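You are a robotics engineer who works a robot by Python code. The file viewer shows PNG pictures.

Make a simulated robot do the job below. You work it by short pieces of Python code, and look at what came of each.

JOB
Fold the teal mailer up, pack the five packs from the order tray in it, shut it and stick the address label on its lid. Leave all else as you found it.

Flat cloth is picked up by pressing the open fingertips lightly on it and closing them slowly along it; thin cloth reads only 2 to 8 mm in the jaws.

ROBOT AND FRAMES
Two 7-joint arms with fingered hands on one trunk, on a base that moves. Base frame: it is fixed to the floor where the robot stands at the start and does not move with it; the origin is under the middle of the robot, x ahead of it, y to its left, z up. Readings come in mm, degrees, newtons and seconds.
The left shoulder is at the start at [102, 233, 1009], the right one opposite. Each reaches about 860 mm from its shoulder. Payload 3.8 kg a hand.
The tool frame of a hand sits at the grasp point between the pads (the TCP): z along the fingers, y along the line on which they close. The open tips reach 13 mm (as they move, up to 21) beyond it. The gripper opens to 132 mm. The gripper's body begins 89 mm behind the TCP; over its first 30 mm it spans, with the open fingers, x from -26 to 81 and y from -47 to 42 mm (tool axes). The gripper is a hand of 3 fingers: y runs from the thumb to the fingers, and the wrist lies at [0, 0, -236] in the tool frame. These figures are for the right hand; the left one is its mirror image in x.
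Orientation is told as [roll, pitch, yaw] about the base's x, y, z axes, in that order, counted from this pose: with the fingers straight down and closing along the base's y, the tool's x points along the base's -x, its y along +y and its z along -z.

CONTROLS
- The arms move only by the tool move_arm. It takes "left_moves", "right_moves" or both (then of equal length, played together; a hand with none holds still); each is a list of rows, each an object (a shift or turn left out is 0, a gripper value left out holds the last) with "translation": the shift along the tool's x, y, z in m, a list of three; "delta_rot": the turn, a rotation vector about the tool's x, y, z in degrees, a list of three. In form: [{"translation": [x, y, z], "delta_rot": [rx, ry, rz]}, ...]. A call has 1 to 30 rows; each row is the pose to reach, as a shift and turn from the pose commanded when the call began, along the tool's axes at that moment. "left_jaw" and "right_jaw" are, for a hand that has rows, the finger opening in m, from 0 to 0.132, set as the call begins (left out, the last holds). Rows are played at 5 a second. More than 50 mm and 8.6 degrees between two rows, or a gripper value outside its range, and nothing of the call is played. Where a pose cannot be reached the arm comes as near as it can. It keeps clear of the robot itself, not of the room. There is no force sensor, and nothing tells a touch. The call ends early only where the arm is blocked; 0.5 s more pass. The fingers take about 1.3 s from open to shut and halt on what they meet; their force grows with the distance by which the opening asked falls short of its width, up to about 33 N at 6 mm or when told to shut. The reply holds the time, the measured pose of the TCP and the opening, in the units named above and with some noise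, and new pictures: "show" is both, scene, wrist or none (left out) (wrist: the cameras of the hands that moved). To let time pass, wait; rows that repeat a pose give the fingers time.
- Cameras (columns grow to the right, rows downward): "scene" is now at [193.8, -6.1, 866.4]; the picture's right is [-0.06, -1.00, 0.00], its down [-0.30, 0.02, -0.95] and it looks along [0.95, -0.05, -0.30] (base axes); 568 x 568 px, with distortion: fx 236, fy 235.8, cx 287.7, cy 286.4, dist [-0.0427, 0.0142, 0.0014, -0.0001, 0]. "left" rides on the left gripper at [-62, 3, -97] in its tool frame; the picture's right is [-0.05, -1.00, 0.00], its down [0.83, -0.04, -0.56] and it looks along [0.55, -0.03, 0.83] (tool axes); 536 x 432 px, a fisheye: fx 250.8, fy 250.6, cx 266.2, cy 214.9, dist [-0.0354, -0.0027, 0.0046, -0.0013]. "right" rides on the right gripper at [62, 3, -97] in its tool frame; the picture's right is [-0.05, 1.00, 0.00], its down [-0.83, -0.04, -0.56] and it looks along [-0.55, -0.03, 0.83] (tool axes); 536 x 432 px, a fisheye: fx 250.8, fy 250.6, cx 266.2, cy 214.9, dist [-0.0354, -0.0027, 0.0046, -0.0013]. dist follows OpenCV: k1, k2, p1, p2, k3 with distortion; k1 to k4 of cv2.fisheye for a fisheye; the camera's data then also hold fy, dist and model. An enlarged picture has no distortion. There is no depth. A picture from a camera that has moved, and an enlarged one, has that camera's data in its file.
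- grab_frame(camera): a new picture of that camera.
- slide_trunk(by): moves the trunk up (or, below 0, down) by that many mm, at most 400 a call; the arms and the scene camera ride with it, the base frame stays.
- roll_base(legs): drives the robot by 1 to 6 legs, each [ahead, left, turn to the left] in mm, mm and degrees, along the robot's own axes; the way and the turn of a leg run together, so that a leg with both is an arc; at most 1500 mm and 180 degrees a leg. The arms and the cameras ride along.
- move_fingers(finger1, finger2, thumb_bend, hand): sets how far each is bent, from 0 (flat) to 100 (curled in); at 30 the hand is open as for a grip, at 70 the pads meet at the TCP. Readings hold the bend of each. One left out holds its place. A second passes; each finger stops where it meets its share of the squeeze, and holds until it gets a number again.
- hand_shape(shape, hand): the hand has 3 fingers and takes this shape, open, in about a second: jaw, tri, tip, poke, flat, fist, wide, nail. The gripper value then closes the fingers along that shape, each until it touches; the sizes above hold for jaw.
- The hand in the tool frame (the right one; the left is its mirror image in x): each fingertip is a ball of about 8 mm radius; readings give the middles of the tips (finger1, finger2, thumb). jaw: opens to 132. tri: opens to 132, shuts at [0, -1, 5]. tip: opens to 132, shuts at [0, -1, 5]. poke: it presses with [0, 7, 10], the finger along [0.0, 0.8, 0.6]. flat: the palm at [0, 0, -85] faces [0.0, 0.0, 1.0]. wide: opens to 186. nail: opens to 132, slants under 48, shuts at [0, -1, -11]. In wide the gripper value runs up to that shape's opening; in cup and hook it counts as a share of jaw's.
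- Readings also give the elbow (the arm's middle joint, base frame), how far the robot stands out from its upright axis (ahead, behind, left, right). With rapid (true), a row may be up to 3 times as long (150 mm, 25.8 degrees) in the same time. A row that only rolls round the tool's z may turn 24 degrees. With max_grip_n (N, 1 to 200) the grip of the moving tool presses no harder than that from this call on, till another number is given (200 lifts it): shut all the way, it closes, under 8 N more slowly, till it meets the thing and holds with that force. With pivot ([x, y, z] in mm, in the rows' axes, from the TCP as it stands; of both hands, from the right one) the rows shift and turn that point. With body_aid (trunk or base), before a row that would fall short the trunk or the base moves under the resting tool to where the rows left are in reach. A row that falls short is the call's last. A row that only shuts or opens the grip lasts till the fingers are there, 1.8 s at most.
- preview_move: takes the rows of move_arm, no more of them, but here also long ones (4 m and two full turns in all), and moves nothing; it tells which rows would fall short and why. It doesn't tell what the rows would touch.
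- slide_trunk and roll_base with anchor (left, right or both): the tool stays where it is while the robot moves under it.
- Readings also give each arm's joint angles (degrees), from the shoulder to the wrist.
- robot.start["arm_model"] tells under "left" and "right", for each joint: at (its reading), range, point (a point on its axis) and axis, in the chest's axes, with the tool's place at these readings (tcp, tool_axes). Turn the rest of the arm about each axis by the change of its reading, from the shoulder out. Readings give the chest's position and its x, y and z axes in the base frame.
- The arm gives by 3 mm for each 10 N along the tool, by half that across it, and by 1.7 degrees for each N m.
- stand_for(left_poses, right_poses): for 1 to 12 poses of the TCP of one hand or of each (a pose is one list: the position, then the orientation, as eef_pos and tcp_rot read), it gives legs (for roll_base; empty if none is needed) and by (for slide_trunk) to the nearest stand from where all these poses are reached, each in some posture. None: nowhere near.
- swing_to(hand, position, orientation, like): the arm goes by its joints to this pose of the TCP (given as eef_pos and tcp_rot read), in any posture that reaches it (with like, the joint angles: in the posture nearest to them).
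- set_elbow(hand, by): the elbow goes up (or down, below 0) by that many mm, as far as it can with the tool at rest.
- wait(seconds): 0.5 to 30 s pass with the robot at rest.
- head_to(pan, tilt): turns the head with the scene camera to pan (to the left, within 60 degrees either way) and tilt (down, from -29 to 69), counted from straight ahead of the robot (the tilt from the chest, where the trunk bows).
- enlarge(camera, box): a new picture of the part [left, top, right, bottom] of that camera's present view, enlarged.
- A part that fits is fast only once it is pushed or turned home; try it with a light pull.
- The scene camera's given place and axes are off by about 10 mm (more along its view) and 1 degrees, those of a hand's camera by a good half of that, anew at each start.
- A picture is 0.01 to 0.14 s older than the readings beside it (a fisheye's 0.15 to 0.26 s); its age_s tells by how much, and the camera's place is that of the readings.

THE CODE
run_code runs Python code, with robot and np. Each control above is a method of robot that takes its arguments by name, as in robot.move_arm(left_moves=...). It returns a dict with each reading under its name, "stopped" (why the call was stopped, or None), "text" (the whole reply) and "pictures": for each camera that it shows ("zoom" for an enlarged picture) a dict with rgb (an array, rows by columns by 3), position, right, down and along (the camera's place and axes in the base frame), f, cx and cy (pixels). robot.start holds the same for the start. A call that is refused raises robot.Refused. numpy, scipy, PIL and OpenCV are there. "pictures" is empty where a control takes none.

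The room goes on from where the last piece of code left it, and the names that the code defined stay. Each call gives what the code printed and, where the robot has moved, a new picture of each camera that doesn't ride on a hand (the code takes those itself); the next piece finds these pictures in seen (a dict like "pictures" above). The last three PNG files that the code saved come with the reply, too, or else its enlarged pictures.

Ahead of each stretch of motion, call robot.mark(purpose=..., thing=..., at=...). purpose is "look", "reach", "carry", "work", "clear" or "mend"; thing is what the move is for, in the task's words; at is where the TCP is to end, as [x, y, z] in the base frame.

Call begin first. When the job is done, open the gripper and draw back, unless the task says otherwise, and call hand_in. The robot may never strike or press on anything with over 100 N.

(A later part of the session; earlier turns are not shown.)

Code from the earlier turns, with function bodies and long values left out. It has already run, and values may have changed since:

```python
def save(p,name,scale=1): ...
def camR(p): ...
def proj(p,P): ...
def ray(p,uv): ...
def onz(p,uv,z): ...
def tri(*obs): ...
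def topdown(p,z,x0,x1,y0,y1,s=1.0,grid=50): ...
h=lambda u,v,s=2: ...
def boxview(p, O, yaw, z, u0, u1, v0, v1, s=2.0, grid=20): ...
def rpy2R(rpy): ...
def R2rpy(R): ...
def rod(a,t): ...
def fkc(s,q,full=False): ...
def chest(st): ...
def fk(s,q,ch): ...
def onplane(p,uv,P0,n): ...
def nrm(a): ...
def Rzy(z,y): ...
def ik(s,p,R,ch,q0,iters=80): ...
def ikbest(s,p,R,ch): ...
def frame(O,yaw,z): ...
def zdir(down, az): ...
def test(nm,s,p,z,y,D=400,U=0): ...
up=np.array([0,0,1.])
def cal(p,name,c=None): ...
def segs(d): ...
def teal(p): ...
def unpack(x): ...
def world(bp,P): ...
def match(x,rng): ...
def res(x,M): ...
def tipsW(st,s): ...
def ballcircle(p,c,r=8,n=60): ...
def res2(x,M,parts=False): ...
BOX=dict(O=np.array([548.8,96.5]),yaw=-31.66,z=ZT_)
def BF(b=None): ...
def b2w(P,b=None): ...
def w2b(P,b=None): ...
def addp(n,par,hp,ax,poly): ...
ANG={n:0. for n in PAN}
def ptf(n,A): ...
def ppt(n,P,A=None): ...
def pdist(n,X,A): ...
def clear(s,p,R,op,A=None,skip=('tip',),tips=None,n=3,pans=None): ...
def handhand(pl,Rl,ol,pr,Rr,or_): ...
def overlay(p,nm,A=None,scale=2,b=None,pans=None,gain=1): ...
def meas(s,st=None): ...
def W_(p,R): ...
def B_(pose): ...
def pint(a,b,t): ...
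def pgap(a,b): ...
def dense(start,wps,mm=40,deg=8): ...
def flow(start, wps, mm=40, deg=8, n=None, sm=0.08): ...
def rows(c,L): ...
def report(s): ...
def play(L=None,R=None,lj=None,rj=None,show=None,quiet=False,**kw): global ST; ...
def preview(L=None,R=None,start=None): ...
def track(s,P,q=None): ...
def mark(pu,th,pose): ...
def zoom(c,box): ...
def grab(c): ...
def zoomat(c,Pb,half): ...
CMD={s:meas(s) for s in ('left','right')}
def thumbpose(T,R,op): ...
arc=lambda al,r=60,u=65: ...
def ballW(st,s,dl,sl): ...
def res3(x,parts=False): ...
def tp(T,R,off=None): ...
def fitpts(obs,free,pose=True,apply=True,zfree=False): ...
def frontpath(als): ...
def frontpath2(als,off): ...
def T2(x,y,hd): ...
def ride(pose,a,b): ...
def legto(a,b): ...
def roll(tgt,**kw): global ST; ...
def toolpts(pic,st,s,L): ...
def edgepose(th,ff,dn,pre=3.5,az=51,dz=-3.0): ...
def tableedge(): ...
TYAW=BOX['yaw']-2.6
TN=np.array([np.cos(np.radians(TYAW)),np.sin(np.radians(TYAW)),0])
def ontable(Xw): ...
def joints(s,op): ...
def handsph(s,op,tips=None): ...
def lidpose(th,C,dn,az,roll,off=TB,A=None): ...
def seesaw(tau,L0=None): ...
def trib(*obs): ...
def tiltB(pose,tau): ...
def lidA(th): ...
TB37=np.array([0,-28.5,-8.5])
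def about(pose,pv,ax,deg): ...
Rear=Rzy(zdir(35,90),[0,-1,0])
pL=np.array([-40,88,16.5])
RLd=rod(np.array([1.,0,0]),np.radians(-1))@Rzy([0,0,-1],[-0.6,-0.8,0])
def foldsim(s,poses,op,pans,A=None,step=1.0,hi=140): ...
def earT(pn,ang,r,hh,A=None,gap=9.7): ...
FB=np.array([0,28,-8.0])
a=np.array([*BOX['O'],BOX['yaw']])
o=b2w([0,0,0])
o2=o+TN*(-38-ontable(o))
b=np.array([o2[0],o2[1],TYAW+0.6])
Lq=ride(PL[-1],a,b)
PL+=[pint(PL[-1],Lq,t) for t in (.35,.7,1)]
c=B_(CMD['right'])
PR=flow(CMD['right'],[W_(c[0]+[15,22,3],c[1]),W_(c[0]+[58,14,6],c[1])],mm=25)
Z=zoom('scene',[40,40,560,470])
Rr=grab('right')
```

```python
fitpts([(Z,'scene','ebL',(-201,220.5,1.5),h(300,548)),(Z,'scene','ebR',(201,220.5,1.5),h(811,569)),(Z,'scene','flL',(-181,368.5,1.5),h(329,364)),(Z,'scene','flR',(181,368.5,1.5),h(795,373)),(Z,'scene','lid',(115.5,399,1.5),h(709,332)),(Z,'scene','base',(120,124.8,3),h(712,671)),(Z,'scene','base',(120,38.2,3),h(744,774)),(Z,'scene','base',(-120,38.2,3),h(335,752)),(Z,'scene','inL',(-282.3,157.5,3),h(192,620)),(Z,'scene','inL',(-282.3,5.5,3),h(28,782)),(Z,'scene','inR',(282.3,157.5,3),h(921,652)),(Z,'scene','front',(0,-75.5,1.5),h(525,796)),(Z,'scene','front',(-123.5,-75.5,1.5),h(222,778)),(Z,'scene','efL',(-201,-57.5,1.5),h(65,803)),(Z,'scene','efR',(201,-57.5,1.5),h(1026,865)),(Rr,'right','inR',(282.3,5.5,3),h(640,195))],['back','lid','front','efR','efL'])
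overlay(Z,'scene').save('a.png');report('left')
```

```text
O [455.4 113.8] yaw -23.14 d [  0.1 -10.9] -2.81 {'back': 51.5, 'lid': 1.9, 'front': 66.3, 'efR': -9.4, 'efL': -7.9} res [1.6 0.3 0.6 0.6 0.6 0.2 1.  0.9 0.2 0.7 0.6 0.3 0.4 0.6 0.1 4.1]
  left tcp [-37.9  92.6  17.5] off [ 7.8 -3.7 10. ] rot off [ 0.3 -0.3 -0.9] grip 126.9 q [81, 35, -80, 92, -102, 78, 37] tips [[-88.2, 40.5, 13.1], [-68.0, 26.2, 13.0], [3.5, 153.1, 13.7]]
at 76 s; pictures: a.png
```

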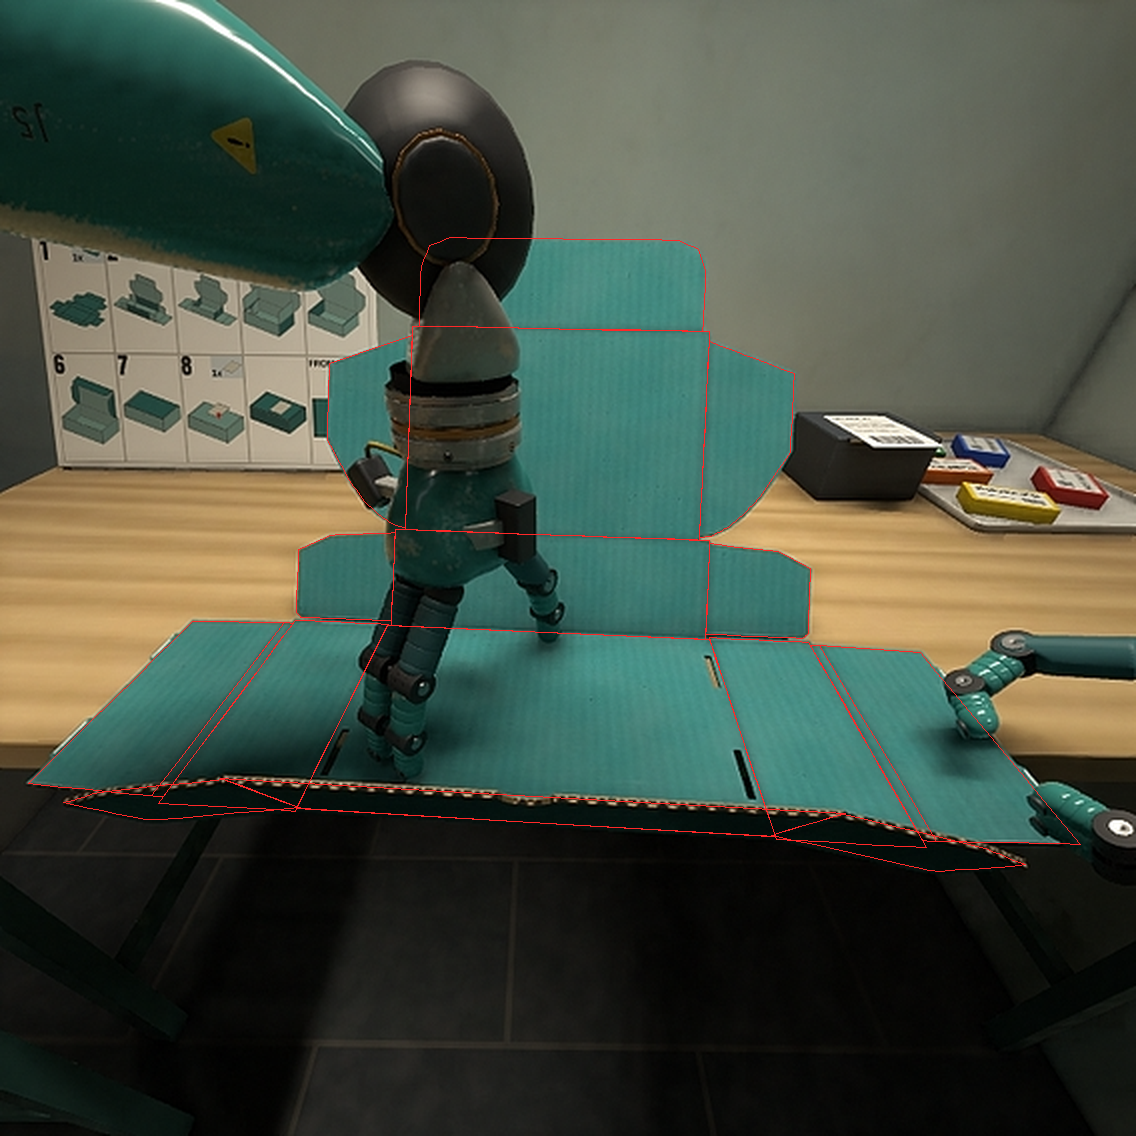

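```python
A70=dict(front=70)
P0=flow(CMD['right'],[tp(earT('efR',-26,92,38,dict(front=66)),Rear,FB),tp(earT('efR',-22,62,38,dict(front=66)),Rear,FB)],mm=25)
P=[tp(earT('efR',a,r,38,dict(front=f)),Rear,FB) for a,r,f in ((-5,59,66),(15,58,68),(35,58,70),(55,58,72),(75,58,72),(92,58,72),(106,58,70),(117,58,68))]
print([clear('right',*B_(p),38,skip=(),n=1)[0] for p in P0]);print(foldsim('right',P,38,['efR'],dict(front=68))[-2:],track('right',P0+P))
print(handhand(*B_(meas('left')),127,*B_(P[-1]),38))
cl=B_(CMD['left'])
mark('work','teal mailer',P[-1])
play([W_(cl[0]+[5,-3,0],cl[1])],P0+P)
Z=zoom('scene',[200,200,500,470]);overlay(Z,'scene',dict(efR=128)).save('a.png');Rr=grab('right');overlay(Rr,'right',dict(efR=128)).save('b.png')
```

```text
[(18.7, 'efR', 'f2tip'), (5.8, 'efR', 'f2tip'), (8.8, 'inR', 'thtip'), (7.1, 'outR', 'thtip'), (11.2, 'efR', 'f2tip')]
[[112, 'f2tip', [178.0, -51.0, -9.0]], [126, 'f2d', [168.0, -60.0, -9.0]]] (array([ 29.,  47., -28., 105., -85.,  62.,  33.]), np.float64(0.0), np.float64(30.0))
(101.1, 'thm', 'thd')
  left tcp [-37.4  94.4  18.7] off [ 3.4  1.  11.2] rot off [ 0.7  0.1 -0.5] grip 125.5 q [81, 34, -80, 92, -102, 79, 38] tips [[-86.9, 42.8, 13.0], [-66.7, 29.0, 12.6], [2.6, 153.8, 14.5]]
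  right tcp [98.3 65.8 53.6] off [-1.   0.   0.4] rot off [-0.1 -0.   0.3] grip 37.7 q [24, 36, -16, 105, -94, 75, 33] tips [[114.2, 38.8, 49.9], [100.1, 39.7, 69.7], [107.0, 94.8, 59.6]]
at 79 s; pictures: scene, a.png, b.png
```

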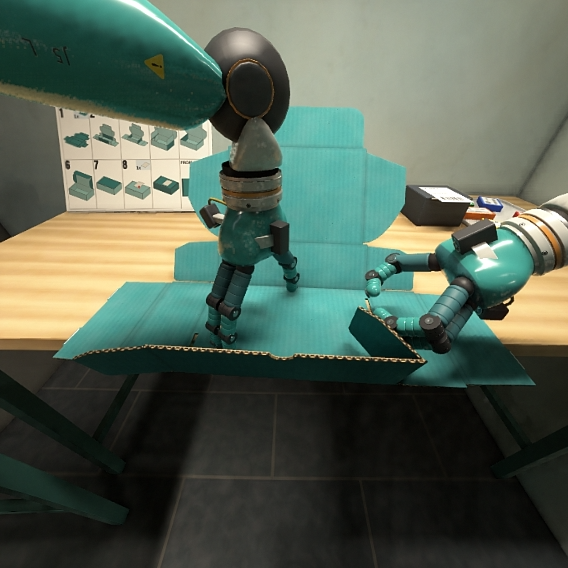

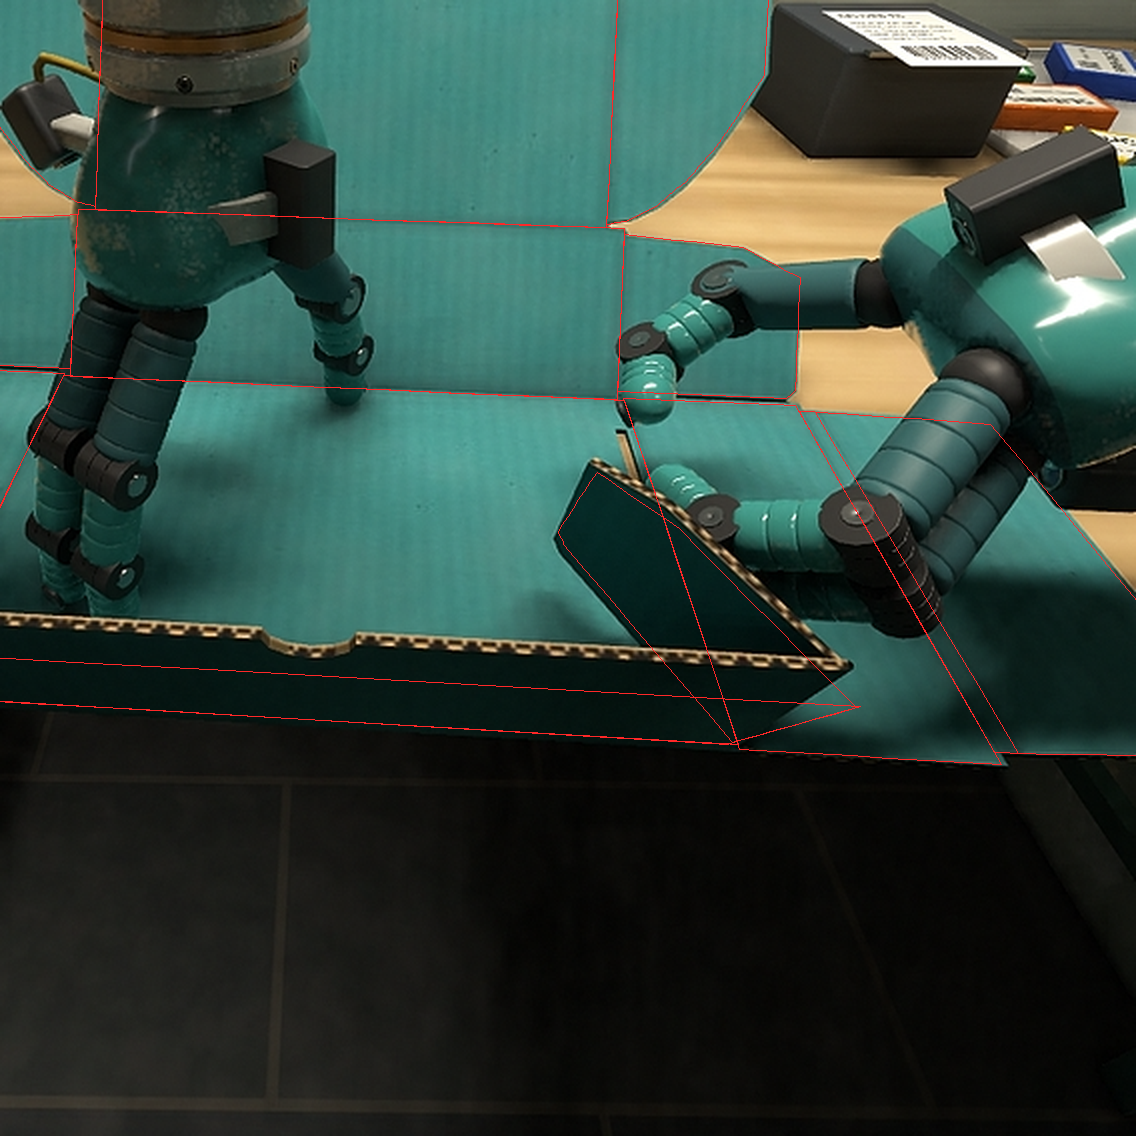

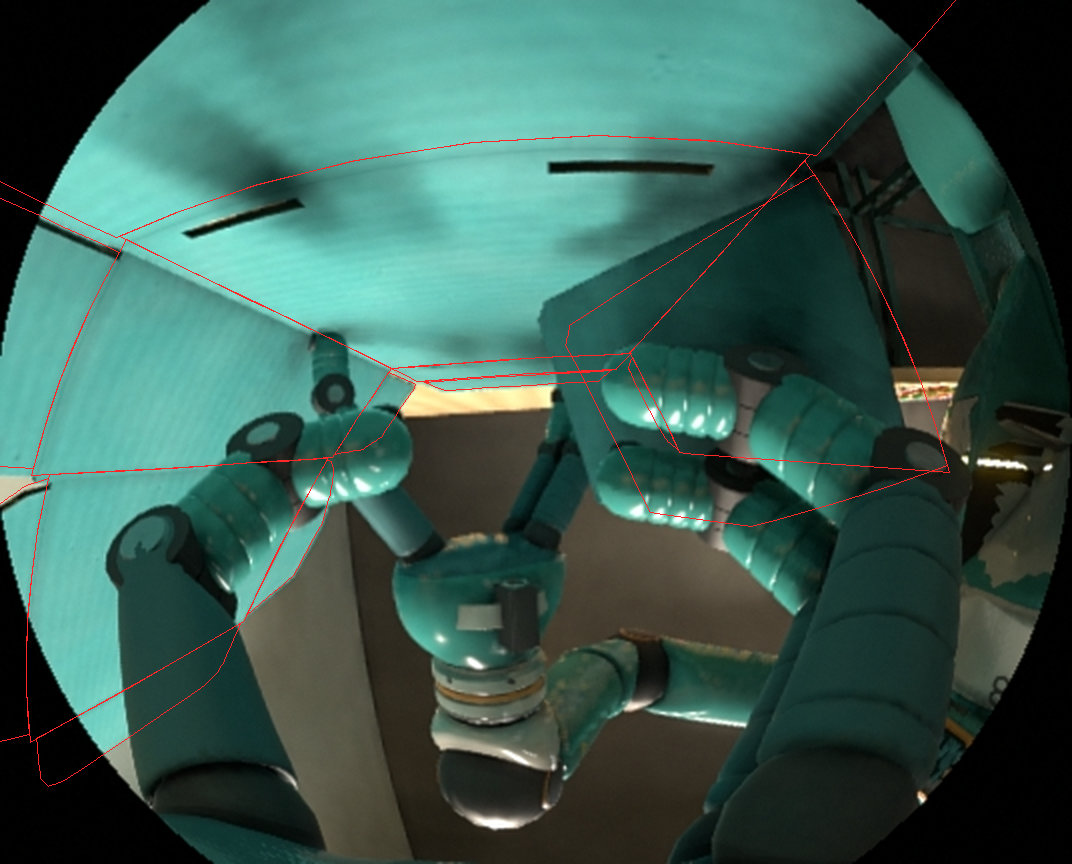

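```python
ANG.update(front=76,efR=128)
fitpts([(Z,'scene','front',(123.5,-75.5,1.5),h(850,664)),(Z,'scene','front',(0,-75.5,1.5),h(309,634)),(Z,'scene','efR',(201,-57.5,1.5),h(594,461)),(Z,'scene','efR',(201,-7.5,3),h(554,538)),(Rr,'right','efR',(201,-7.5,0),h(540,320))],['front','efR'],pose=False)
ST=robot.wait(seconds=12)
P=[tp(earT('efR',a,r,38,dict(front=72)),Rear,FB) for a,r in ((108,58),(96,58),(84,58),(72,58),(60,59),(48,62),(38,70))]
mark('clear','teal mailer',P[-1])
play(None,P)
Z=zoom('scene',[200,200,500,470]);overlay(Z,'scene',dict(efR=70)).save('a.png');Rr=grab('right');overlay(Rr,'right',dict(efR=70)).save('b.png')
```

```text
O [455.4 113.8] yaw -23.14 d [ 0. -0.] -0.0 {'front': 73.6, 'efR': 126.6} res [0.3 0.4 0.9 0.4 0.9]
  right tcp [178.3  49.8  45.1] off [ 0.3 -0.2  1.1] rot off [ 0.  -0.2  0. ] grip 37.8 q [17, 42, -8, 104, -87, 79, 24] tips [[194.2, 22.7, 41.4], [180.1, 23.0, 61.2], [187.1, 78.7, 51.2]]
at 93 s; pictures: scene, a.png, b.png
```

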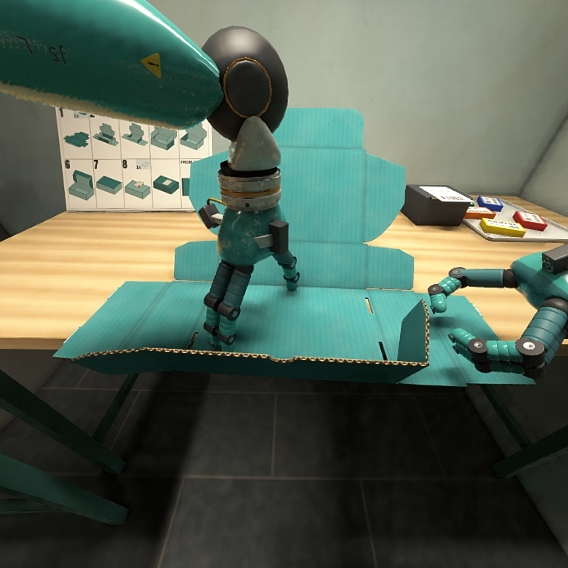

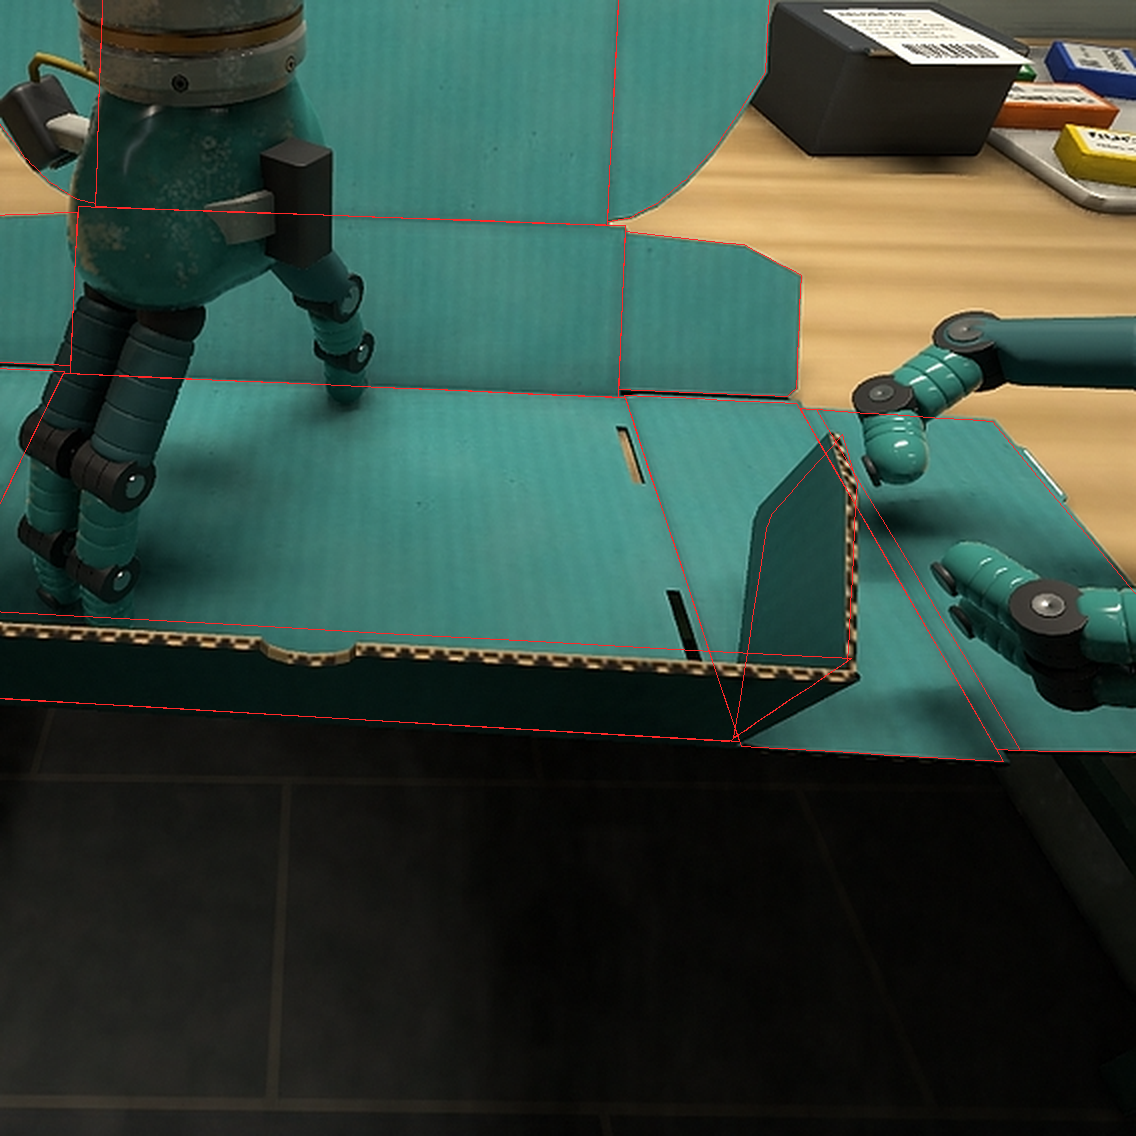

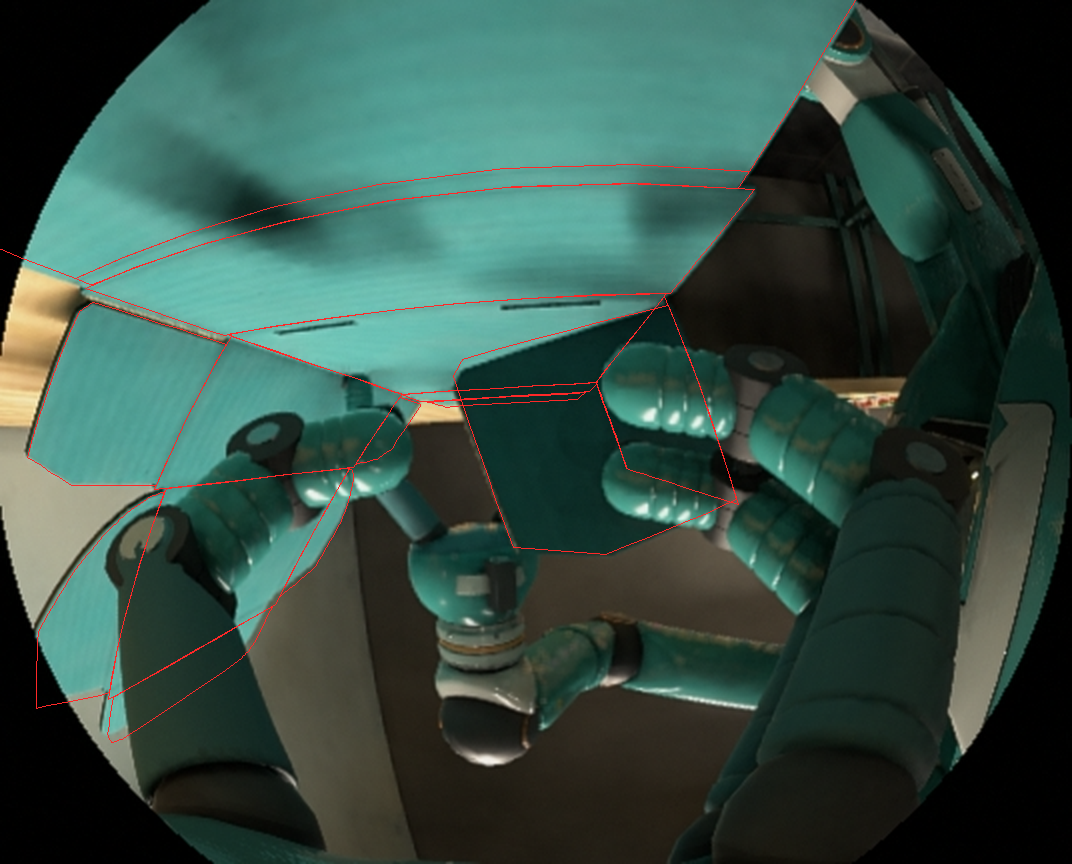

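```python
ANG.update(front=71,efR=72)
def Rside(s,dn,az,roll):
    # hand pointing inward from its own side; roll 0: thumb down, 90: thumb toward the lid
    z=zdir(dn,az);R=rod(z,-np.radians(roll))@Rzy(z,up)
    return R if s=='right' else mirR(R)
def mirR(R):
    M=np.diag([-1.,1,1]);return Rzy(M@R[:,2],M@R[:,1])
Rb=Rside('right',30,90,50)
tab=[(-10,60,52),(4,58,62),(14,58,75),(30,58,80),(50,58,79),(70,58,75),(90,58,70),(106,58,66),(119,58,62)]
P=[tp(earT('ebR',a,r,48,dict(back=f)),Rb,TB37) for a,r,f in tab]
P0=flow(CMD['right'],[W_([235,70,60],pint((up,Rear),(up,Rb),.3)[1]),tp(earT('ebR',-8,98,48,dict(back=52)),Rb,TB37),P[0]],mm=35)
print([clear('right',*B_(p),38,skip=(),n=1)[0] for p in P0])
for t,p in zip(tab,P):
    row=foldsim('right',[p],38,['ebR'],dict(back=t[2],ebR=max(0,t[0]-10)))[0];print(t,B_(p)[0].round(),row,clear('right',*B_(p),38,dict(back=t[2]),skip=(),pans=['back','lid','flR','efR','outR','inR'],n=2))
print(track('right',P0+P),handhand(*B_(meas('left')),127,*B_(P[-1]),38),clear('left',*B_(meas('left')),127,dict(back=90),skip=(),pans=['back','lid','tuck'],n=4))
```

```text
[(37.8, 'inR', 'f1tip'), (45.7, 'inR', 'thtip'), (37.2, 'inR', 'thd'), (28.5, 'inR', 'thd'), (15.7, 'ebR', 'thtip'), (10.3, 'table', 'thd'), (10.0, 'ebR', 'thtip')]
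(-10, 60, 52) [164. 186.  39.] [0, '', 10] [(11.1, 'table', 'thd'), (29.9, 'inR', 'cam')]
(4, 58, 62) [166. 169.  53.] [4, 'thtip', [181.0, 211.0, -8.0]] [(25.3, 'table', 'thd'), (37.7, 'outR', 'thtip')]
(14, 58, 75) [166. 149.  61.] [14, 'thtip', [181.0, 211.0, -8.0]] [(33.1, 'table', 'thd'), (35.9, 'outR', 'thd')]
(30, 58, 80) [162. 129.  64.] [31, 'thtip', [181.0, 211.0, -9.0]] [(30.5, 'efR', 'f1d'), (33.5, 'outR', 'thd')]
(50, 58, 79) [152. 113.  68.] [51, 'thtip', [181.0, 211.0, -9.0]] [(15.3, 'efR', 'f1d'), (37.0, 'outR', 'thd')]
(70, 58, 75) [136. 104.  73.] [71, 'thtip', [181.0, 211.0, -9.0]] [(12.4, 'efR', 'f1d'), (42.2, 'outR', 'thd')]
(90, 58, 70) [117. 103.  78.] [91, 'thtip', [181.0, 211.0, -9.0]] [(26.3, 'efR', 'f1d'), (37.1, 'back', 'thd')]
(106, 58, 66) [100. 107.  81.] [107, 'thtip', [181.0, 211.0, -9.0]] [(31.5, 'back', 'thd'), (39.8, 'efR', 'f1m')]
(119, 58, 62) [ 87. 115.  82.] [120, 'thtip', [182.0, 211.0, -9.0]] [(25.7, 'back', 'thm'), (33.1, 'flR', 'thm')]
(array([ 39.,  49., -35.,  96., -72.,  57.,  66.]), np.float64(0.0), np.float64(36.0)) (70.7, 'palm', 'f2tip') [(0.4, 'back', 'thtip'), (3.7, 'table', 'thtip'), (14.4, 'lid', 'thm'), (17.5, 'tuck', 'wrist')]
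at 93 s; pictures: none, as the robot has not moved
```

```python
P.append(tp(earT('ebR',126,58,48,dict(back=62)),Rb,TB37))
mark('reach','teal mailer',P0[-1]);
PP=P0+dense(P0[-1],P[1:],mm=30)
mark('work','teal mailer',P[-1])
play(None,PP)
Z=zoom('scene',[200,150,500,450]);overlay(Z,'scene',dict(ebR=126,back=62)).save('a.png');Rr=grab('right');overlay(Rr,'right',dict(ebR=126,back=62)).save('b.png')
```

```text
right tcp [ 81.5 116.   80.5] off [ 0.8 -1.2  0.3] rot off [-0.2 -0.2  0.1] grip 37.8 q [33, 34, -17, 95, -88, 74, 70] tips [[86.8, 87.5, 93.1], [77.4, 103.4, 108.9], [100.8, 137.8, 70.9]]
at 98 s; pictures: scene, a.png, b.png
```

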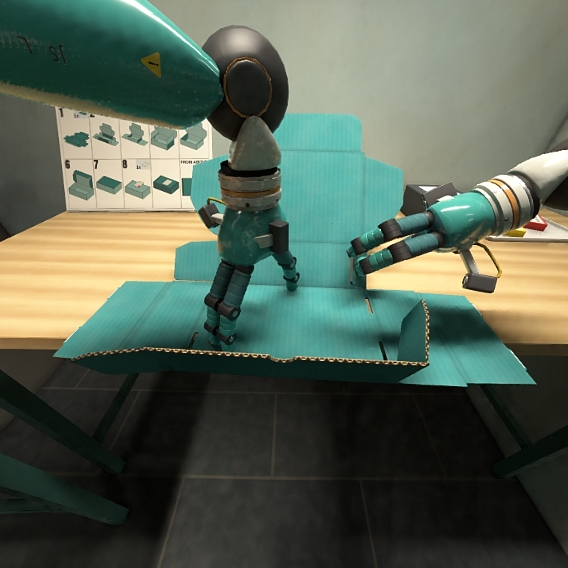

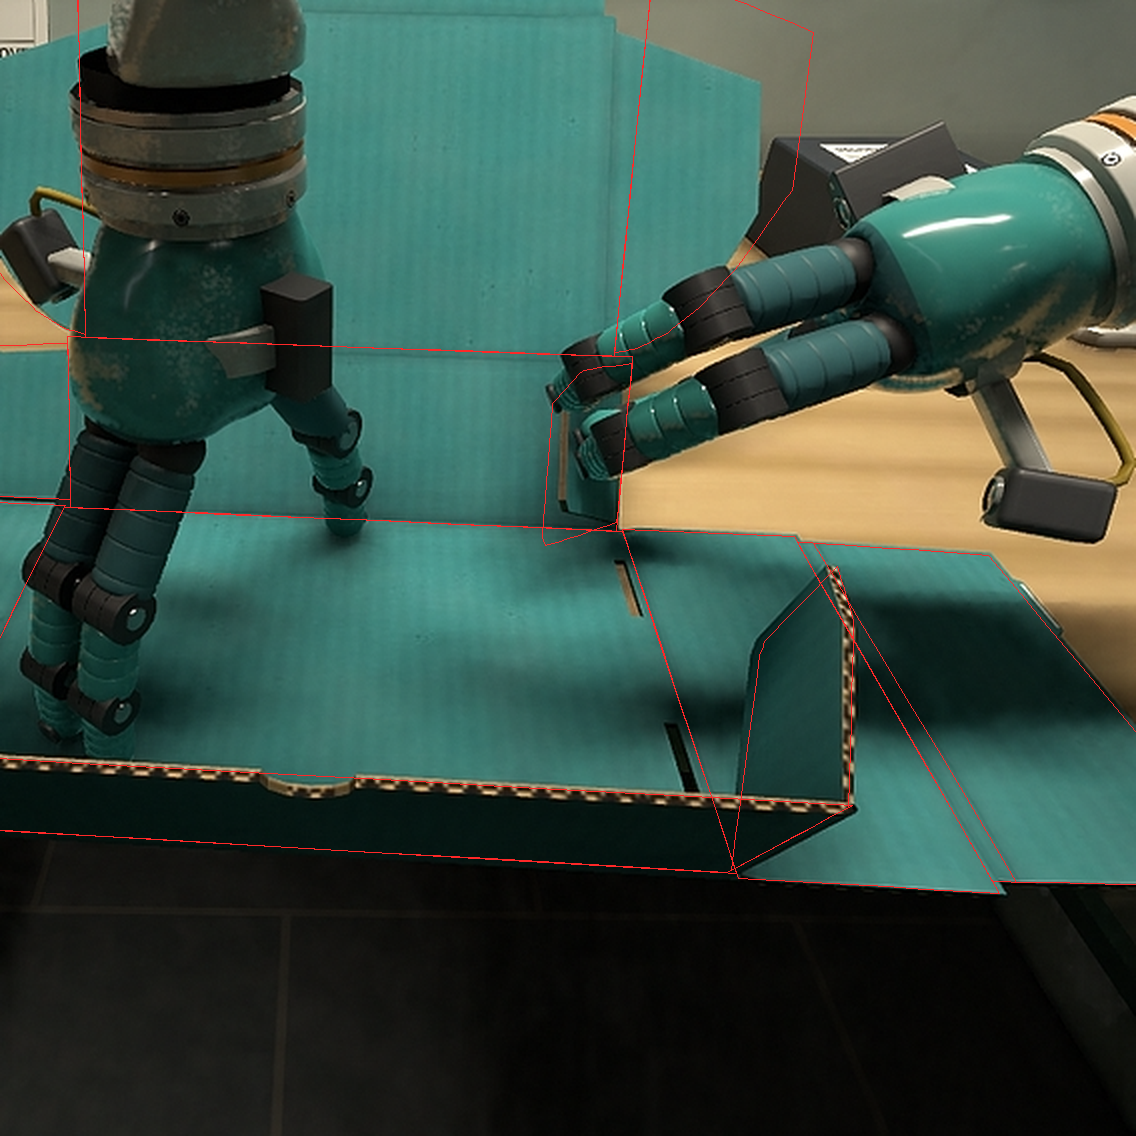

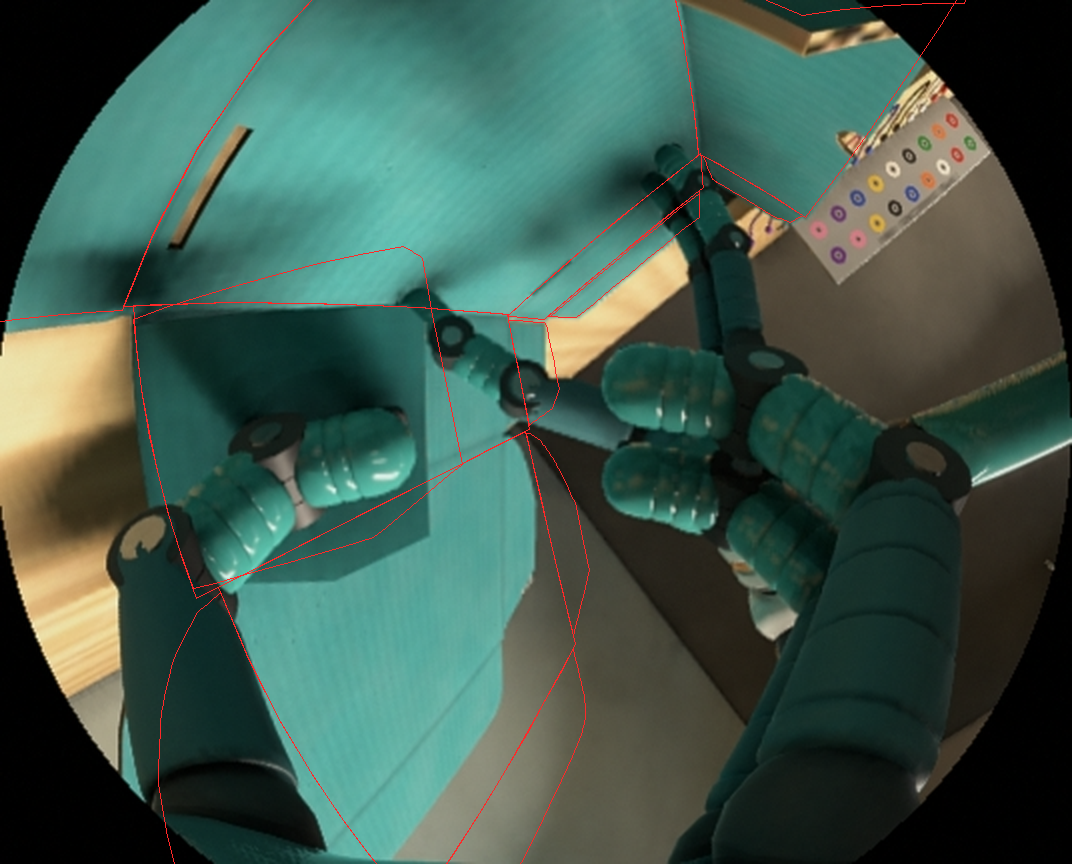

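```python
ANG.update(back=50,ebR=69,lid=2)
c=B_(CMD['right'])
Prel=flow(CMD['right'],[W_(c[0]+[35,-12,2],c[1]),W_(c[0]+[85,-5,5],c[1]),W_(c[0]+[135,-30,5],c[1])],mm=30)
def liftpose(ph,dn,az,v=24,r=58,s='right',off=TB37,roll=90,gap=8.2):
    t='R' if s=='right' else 'L';sg=1 if s=='right' else -1
    return tp(ppt('out'+t,[sg*(126.5+r),v,-gap],{'out'+t:ph}),Rside(s,dn,az,roll),off)
R0_=Rside('right',-14,55,90)
Pgo=flow(Prel[-1],[tp([232,-15,75],Rside('right',15,70,80),TB37),tp([215,-32,5],Rside('right',-5,58,90),TB37),tp([200,-14,-24],R0_,TB37),liftpose(-10,-14,55)],mm=38)
tab=[(2,-14,56),(15,-12,60),(28,-8,66),(41,-4,72),(54,0,78),(66,3,84),(76,5,88),(84,5,90)]
Pl=[liftpose(*t) for t in tab]
print([clear('right',*B_(p),38,skip=(),n=1)[0] for p in Prel[2:]+Pgo])
for t,p in zip(tab,Pl):print(t,clear('right',*B_(p),38,dict(outR=t[0],efR=max(72,t[0])),skip=('thtip',),n=2))
print(track('right',Prel+Pgo),track('right',Prel+Pgo+Pl))
preview(None,Prel+Pgo+Pl)
```

```text
[(19.1, 'ebR', 'thtip'), (42.7, 'efR', 'f1tip'), (54.7, 'inR', 'thd'), (56.3, 'inR', 'thd'), (58.0, 'inR', 'thd'), (59.7, 'inR', 'thd'), (60.2, 'inR', 'thd'), (49.5, 'inR', 'thd'), (30.7, 'inR', 'thm'), (16.0, 'inR', 'thd'), (8.5, 'inR', 'thd'), (12.1, 'outR', 'thtip'), (9.7, 'outR', 'thtip')]
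(2, -14, 56) [(0.8, 'outR', 'thd'), (2.2, 'topR', 'thd')]
(15, -12, 60) [(2.5, 'outR', 'thd'), (5.8, 'topR', 'thd')]
(28, -8, 66) [(3.6, 'outR', 'thd'), (7.8, 'topR', 'thd')]
(41, -4, 72) [(4.2, 'outR', 'thd'), (9.3, 'topR', 'thd')]
(54, 0, 78) [(4.3, 'outR', 'thd'), (10.4, 'topR', 'thd')]
(66, 3, 84) [(3.9, 'outR', 'thd'), (11.1, 'topR', 'thd')]
(76, 5, 88) [(3.5, 'outR', 'thd'), (7.5, 'efR', 'thd')]
(84, 5, 90) [(3.3, 'outR', 'thd'), (6.9, 'efR', 'thd')]
(array([ -8.,  12.,  -0.,  84., -49.,  66., -34.]), np.float64(0.0), np.float64(24.5)) (array([  8.,  41., -16.,  99., -55.,  66.,  -3.]), np.float64(0.0), np.float64(24.5))
every row is in reach
right fingertips at the last pose, as now bent (base frame): [[369.0, -8.0, 843.0], [370.0, -6.0, 867.0], [420.0, -29.0, 855.0]]
at 98 s; pictures: scene
```

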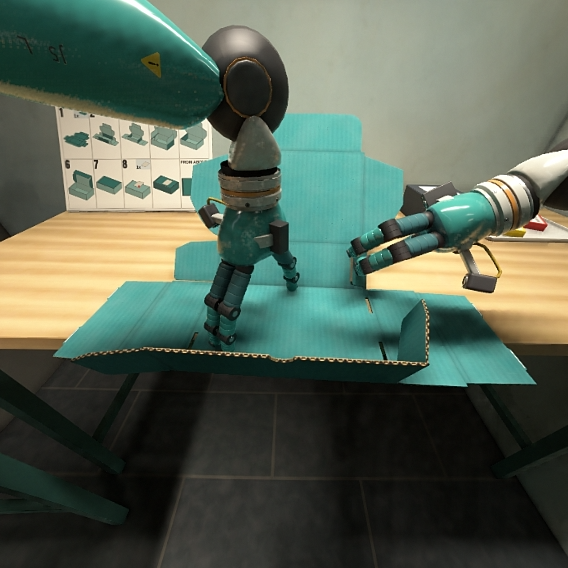

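```python
mark('reach','teal mailer',Pgo[-1])
play(None,Prel+Pgo)
Z0=zoom('scene',[200,150,540,470]);overlay(Z0,'scene').save('c.png')
Pl2=dense(Pgo[-1],Pl,mm=20,deg=8.4)
mark('work','teal mailer',Pl2[-1])
play(None,Pl2);report('left')
Z=zoom('scene',[200,150,540,470]);overlay(Z,'scene',dict(outR=84,efR=86,ebR=86)).save('a.png');Rr=grab('right');overlay(Rr,'right',dict(outR=84,efR=86,ebR=86)).save('b.png')
```

```text
right tcp [158.7   4.7 -17.8] off [-0.2 -0.7 -1.7] rot off [-0.1 -0.1  0.1] grip 37.8 q [-8, 3, 10, 84, -61, 73, -28] tips [[149.4, -21.9, -32.1], [154.3, -24.9, -8.5], [184.3, 21.2, -20.5]]
  right tcp [135.6  -4.6  56.2] off [ 1.8 -0.1 -1.2] rot off [-0.2  0.   0. ] grip 38.0 q [5, 26, -2, 99, -70, 81, 4] tips [[147.4, -31.8, 45.2], [145.2, -31.4, 69.4], [147.4, 23.6, 57.3]]
  left tcp [-36.2  92.9  18.2] off [ 4.6 -0.4 10.7] rot off [ 0.9 -0.  -0.3] grip 127.3 q [81, 35, -80, 92, -102, 78, 38] tips [[-86.2, 39.6, 12.8], [-66.1, 26.4, 13.1], [3.4, 153.1, 13.8]]
at 104 s; pictures: scene, c.png, a.png, b.png
```

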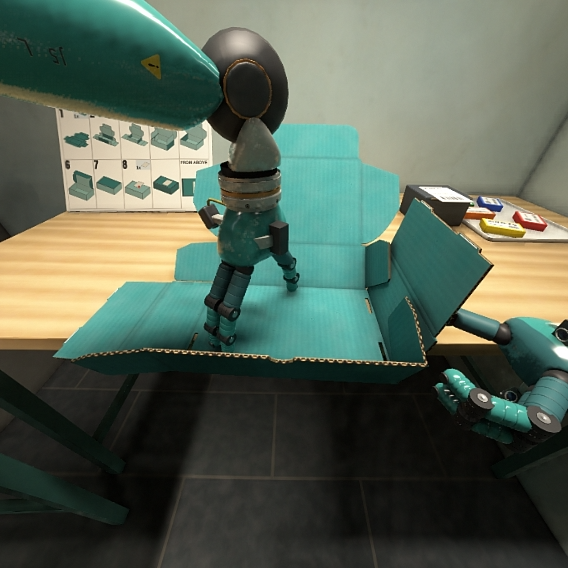

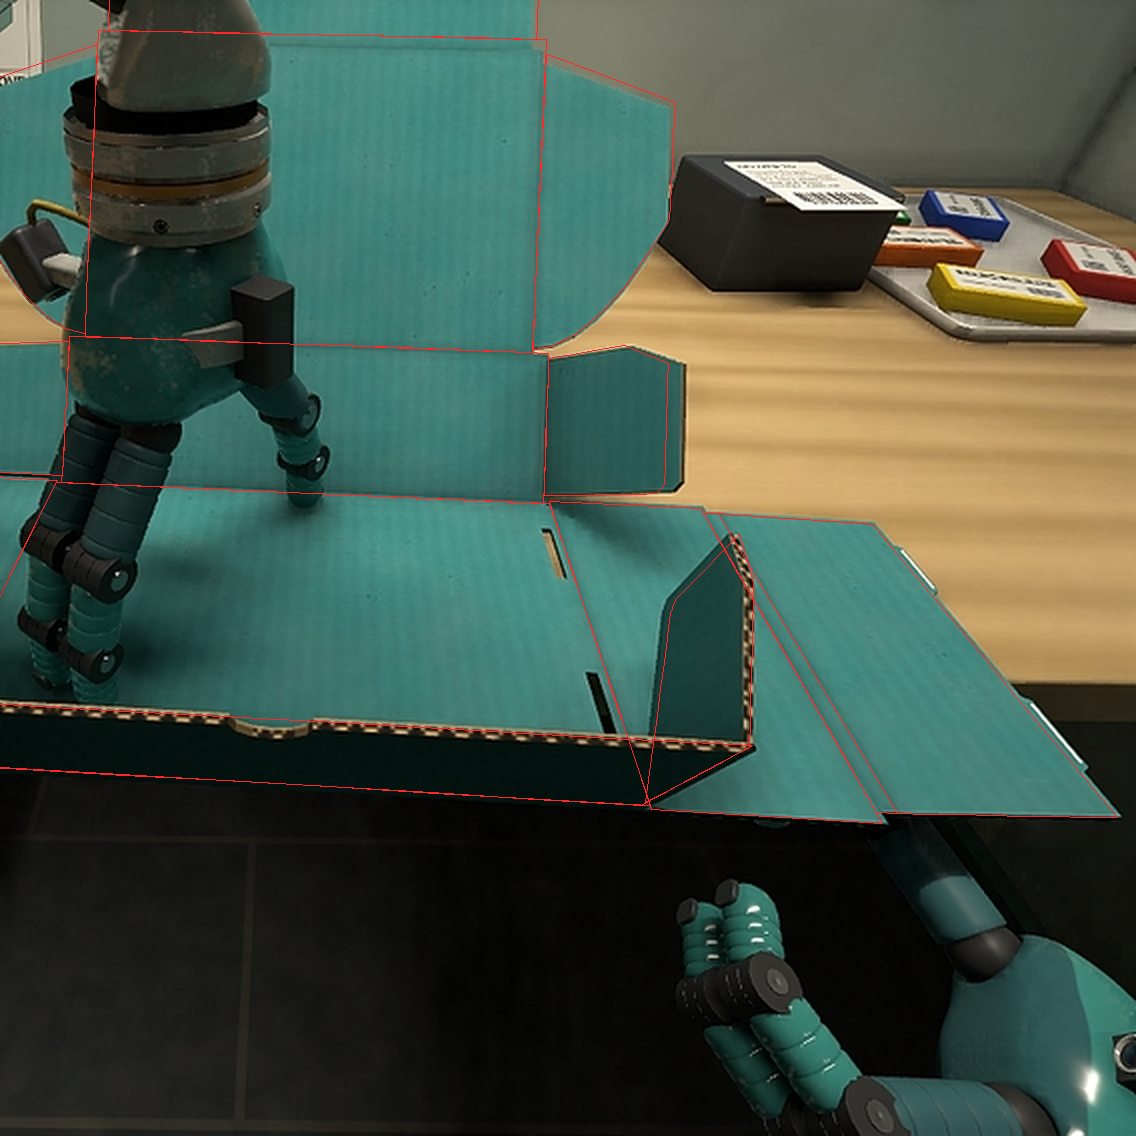

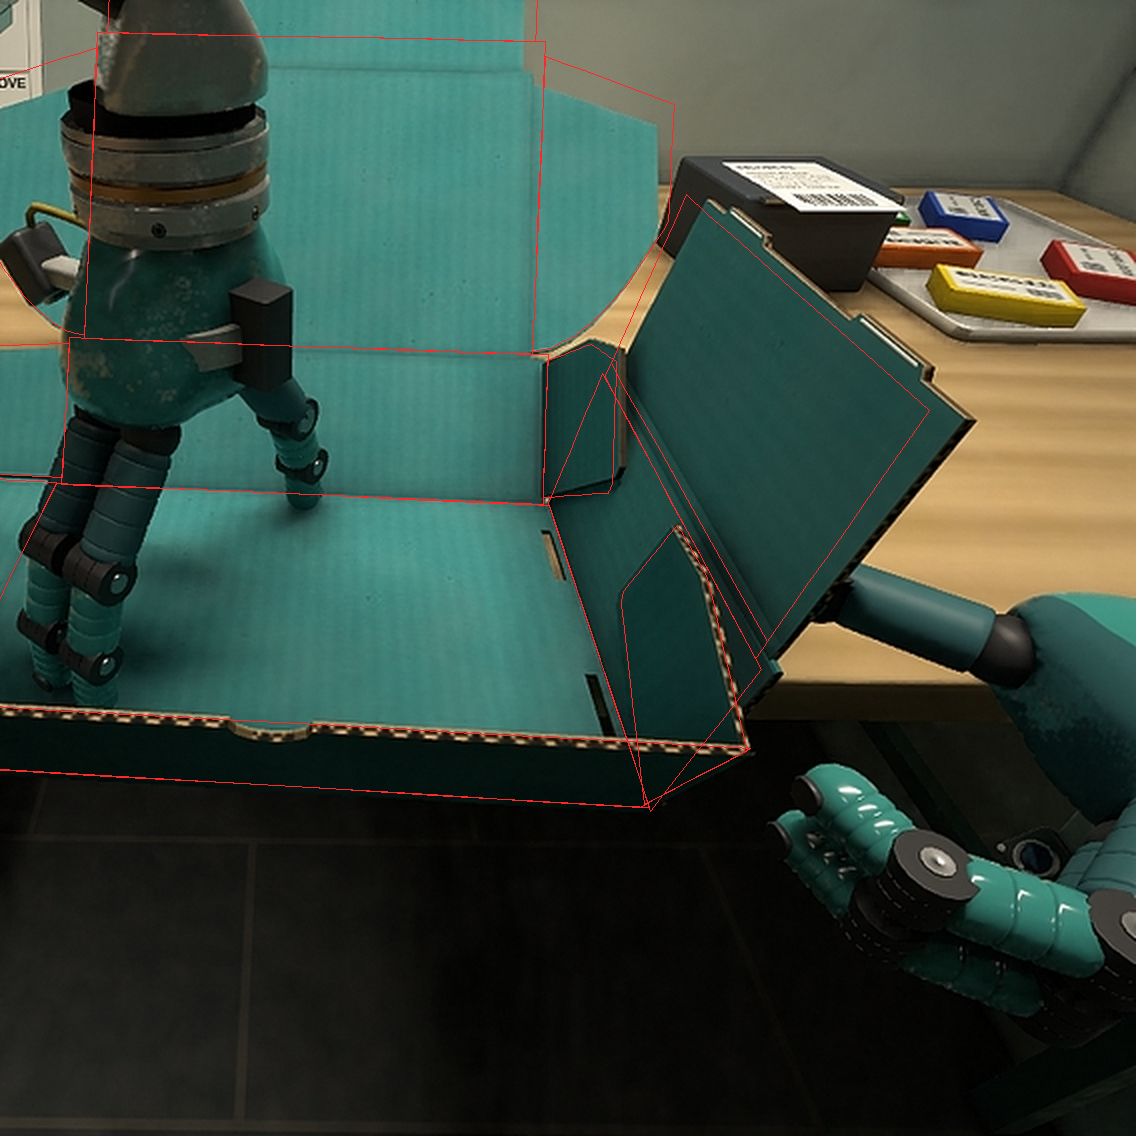

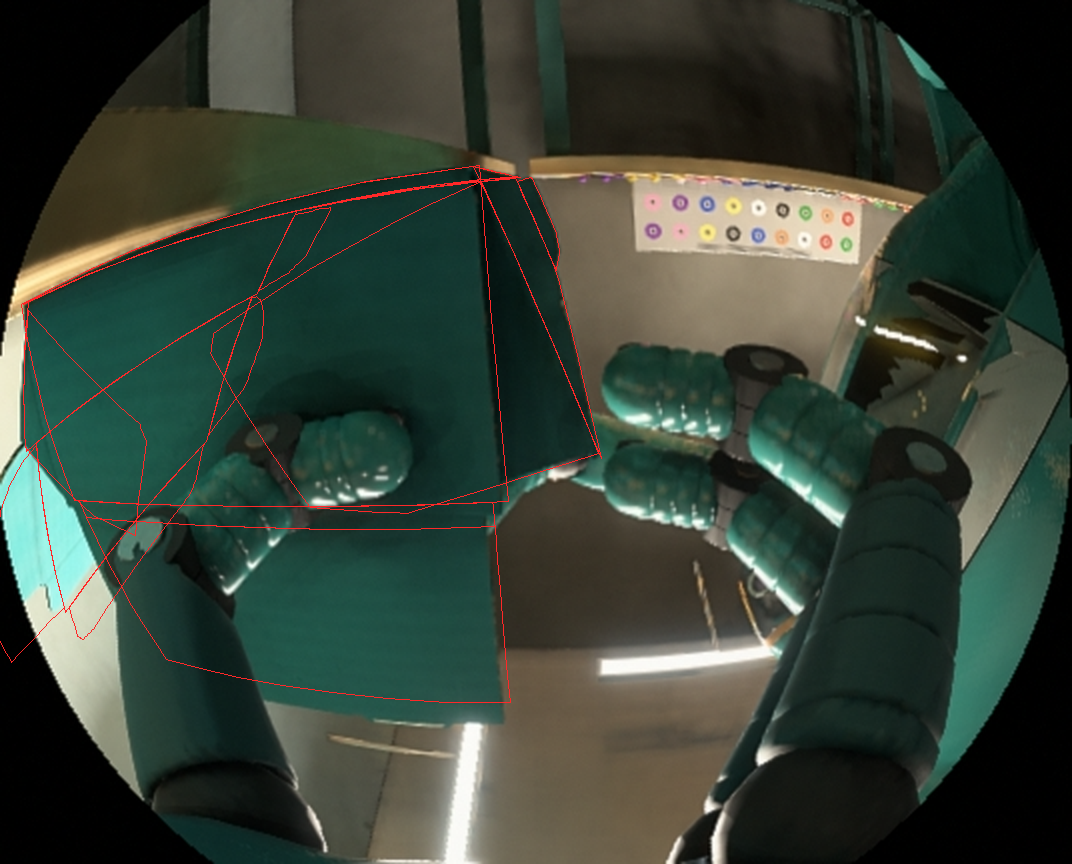

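```python
print(BOX, ANG)
S0=grab('scene'); L0=grab('left'); R0=grab('right')
save(S0,'s0.png',2); save(L0,'l0.png',2); save(R0,'r0.png',2)
report('left'); report('right')
```

```text
<lambda> (u, v, s=2)
{'O': array([455.42664685, 113.83945047]), 'yaw': np.float64(-23.139427112818133), 'z': 796.4} {'base': 0.0, 'front': 71, 'back': 50, 'lid': 2, 'tuck': 0.0, 'efR': 72, 'ebR': 69, 'outR': 0.0, 'topR': 0.0, 'inR': 0.0, 'flR': 0, 'efL': np.float64(-7.933812748580341), 'ebL': 0.0, 'outL': 0.0, 'topL': 0.0, 'inL': 0.0, 'flL': 0.0}
  left tcp [-36.2  92.9  18.2] off [ 4.6 -0.4 10.7] rot off [ 0.9 -0.  -0.3] grip 127.3 q [81, 35, -80, 92, -102, 78, 38] tips [[-86.2, 39.6, 12.8], [-66.1, 26.4, 13.1], [3.4, 153.1, 13.8]]
  right tcp [135.6  -4.6  56.2] off [ 1.8 -0.1 -1.2] rot off [-0.2  0.   0. ] grip 38.0 q [5, 26, -2, 99, -70, 81, 4] tips [[147.4, -31.8, 45.2], [145.2, -31.4, 69.4], [147.4, 23.6, 57.3]]
at 104 s; pictures: s0.png, l0.png, r0.png
```

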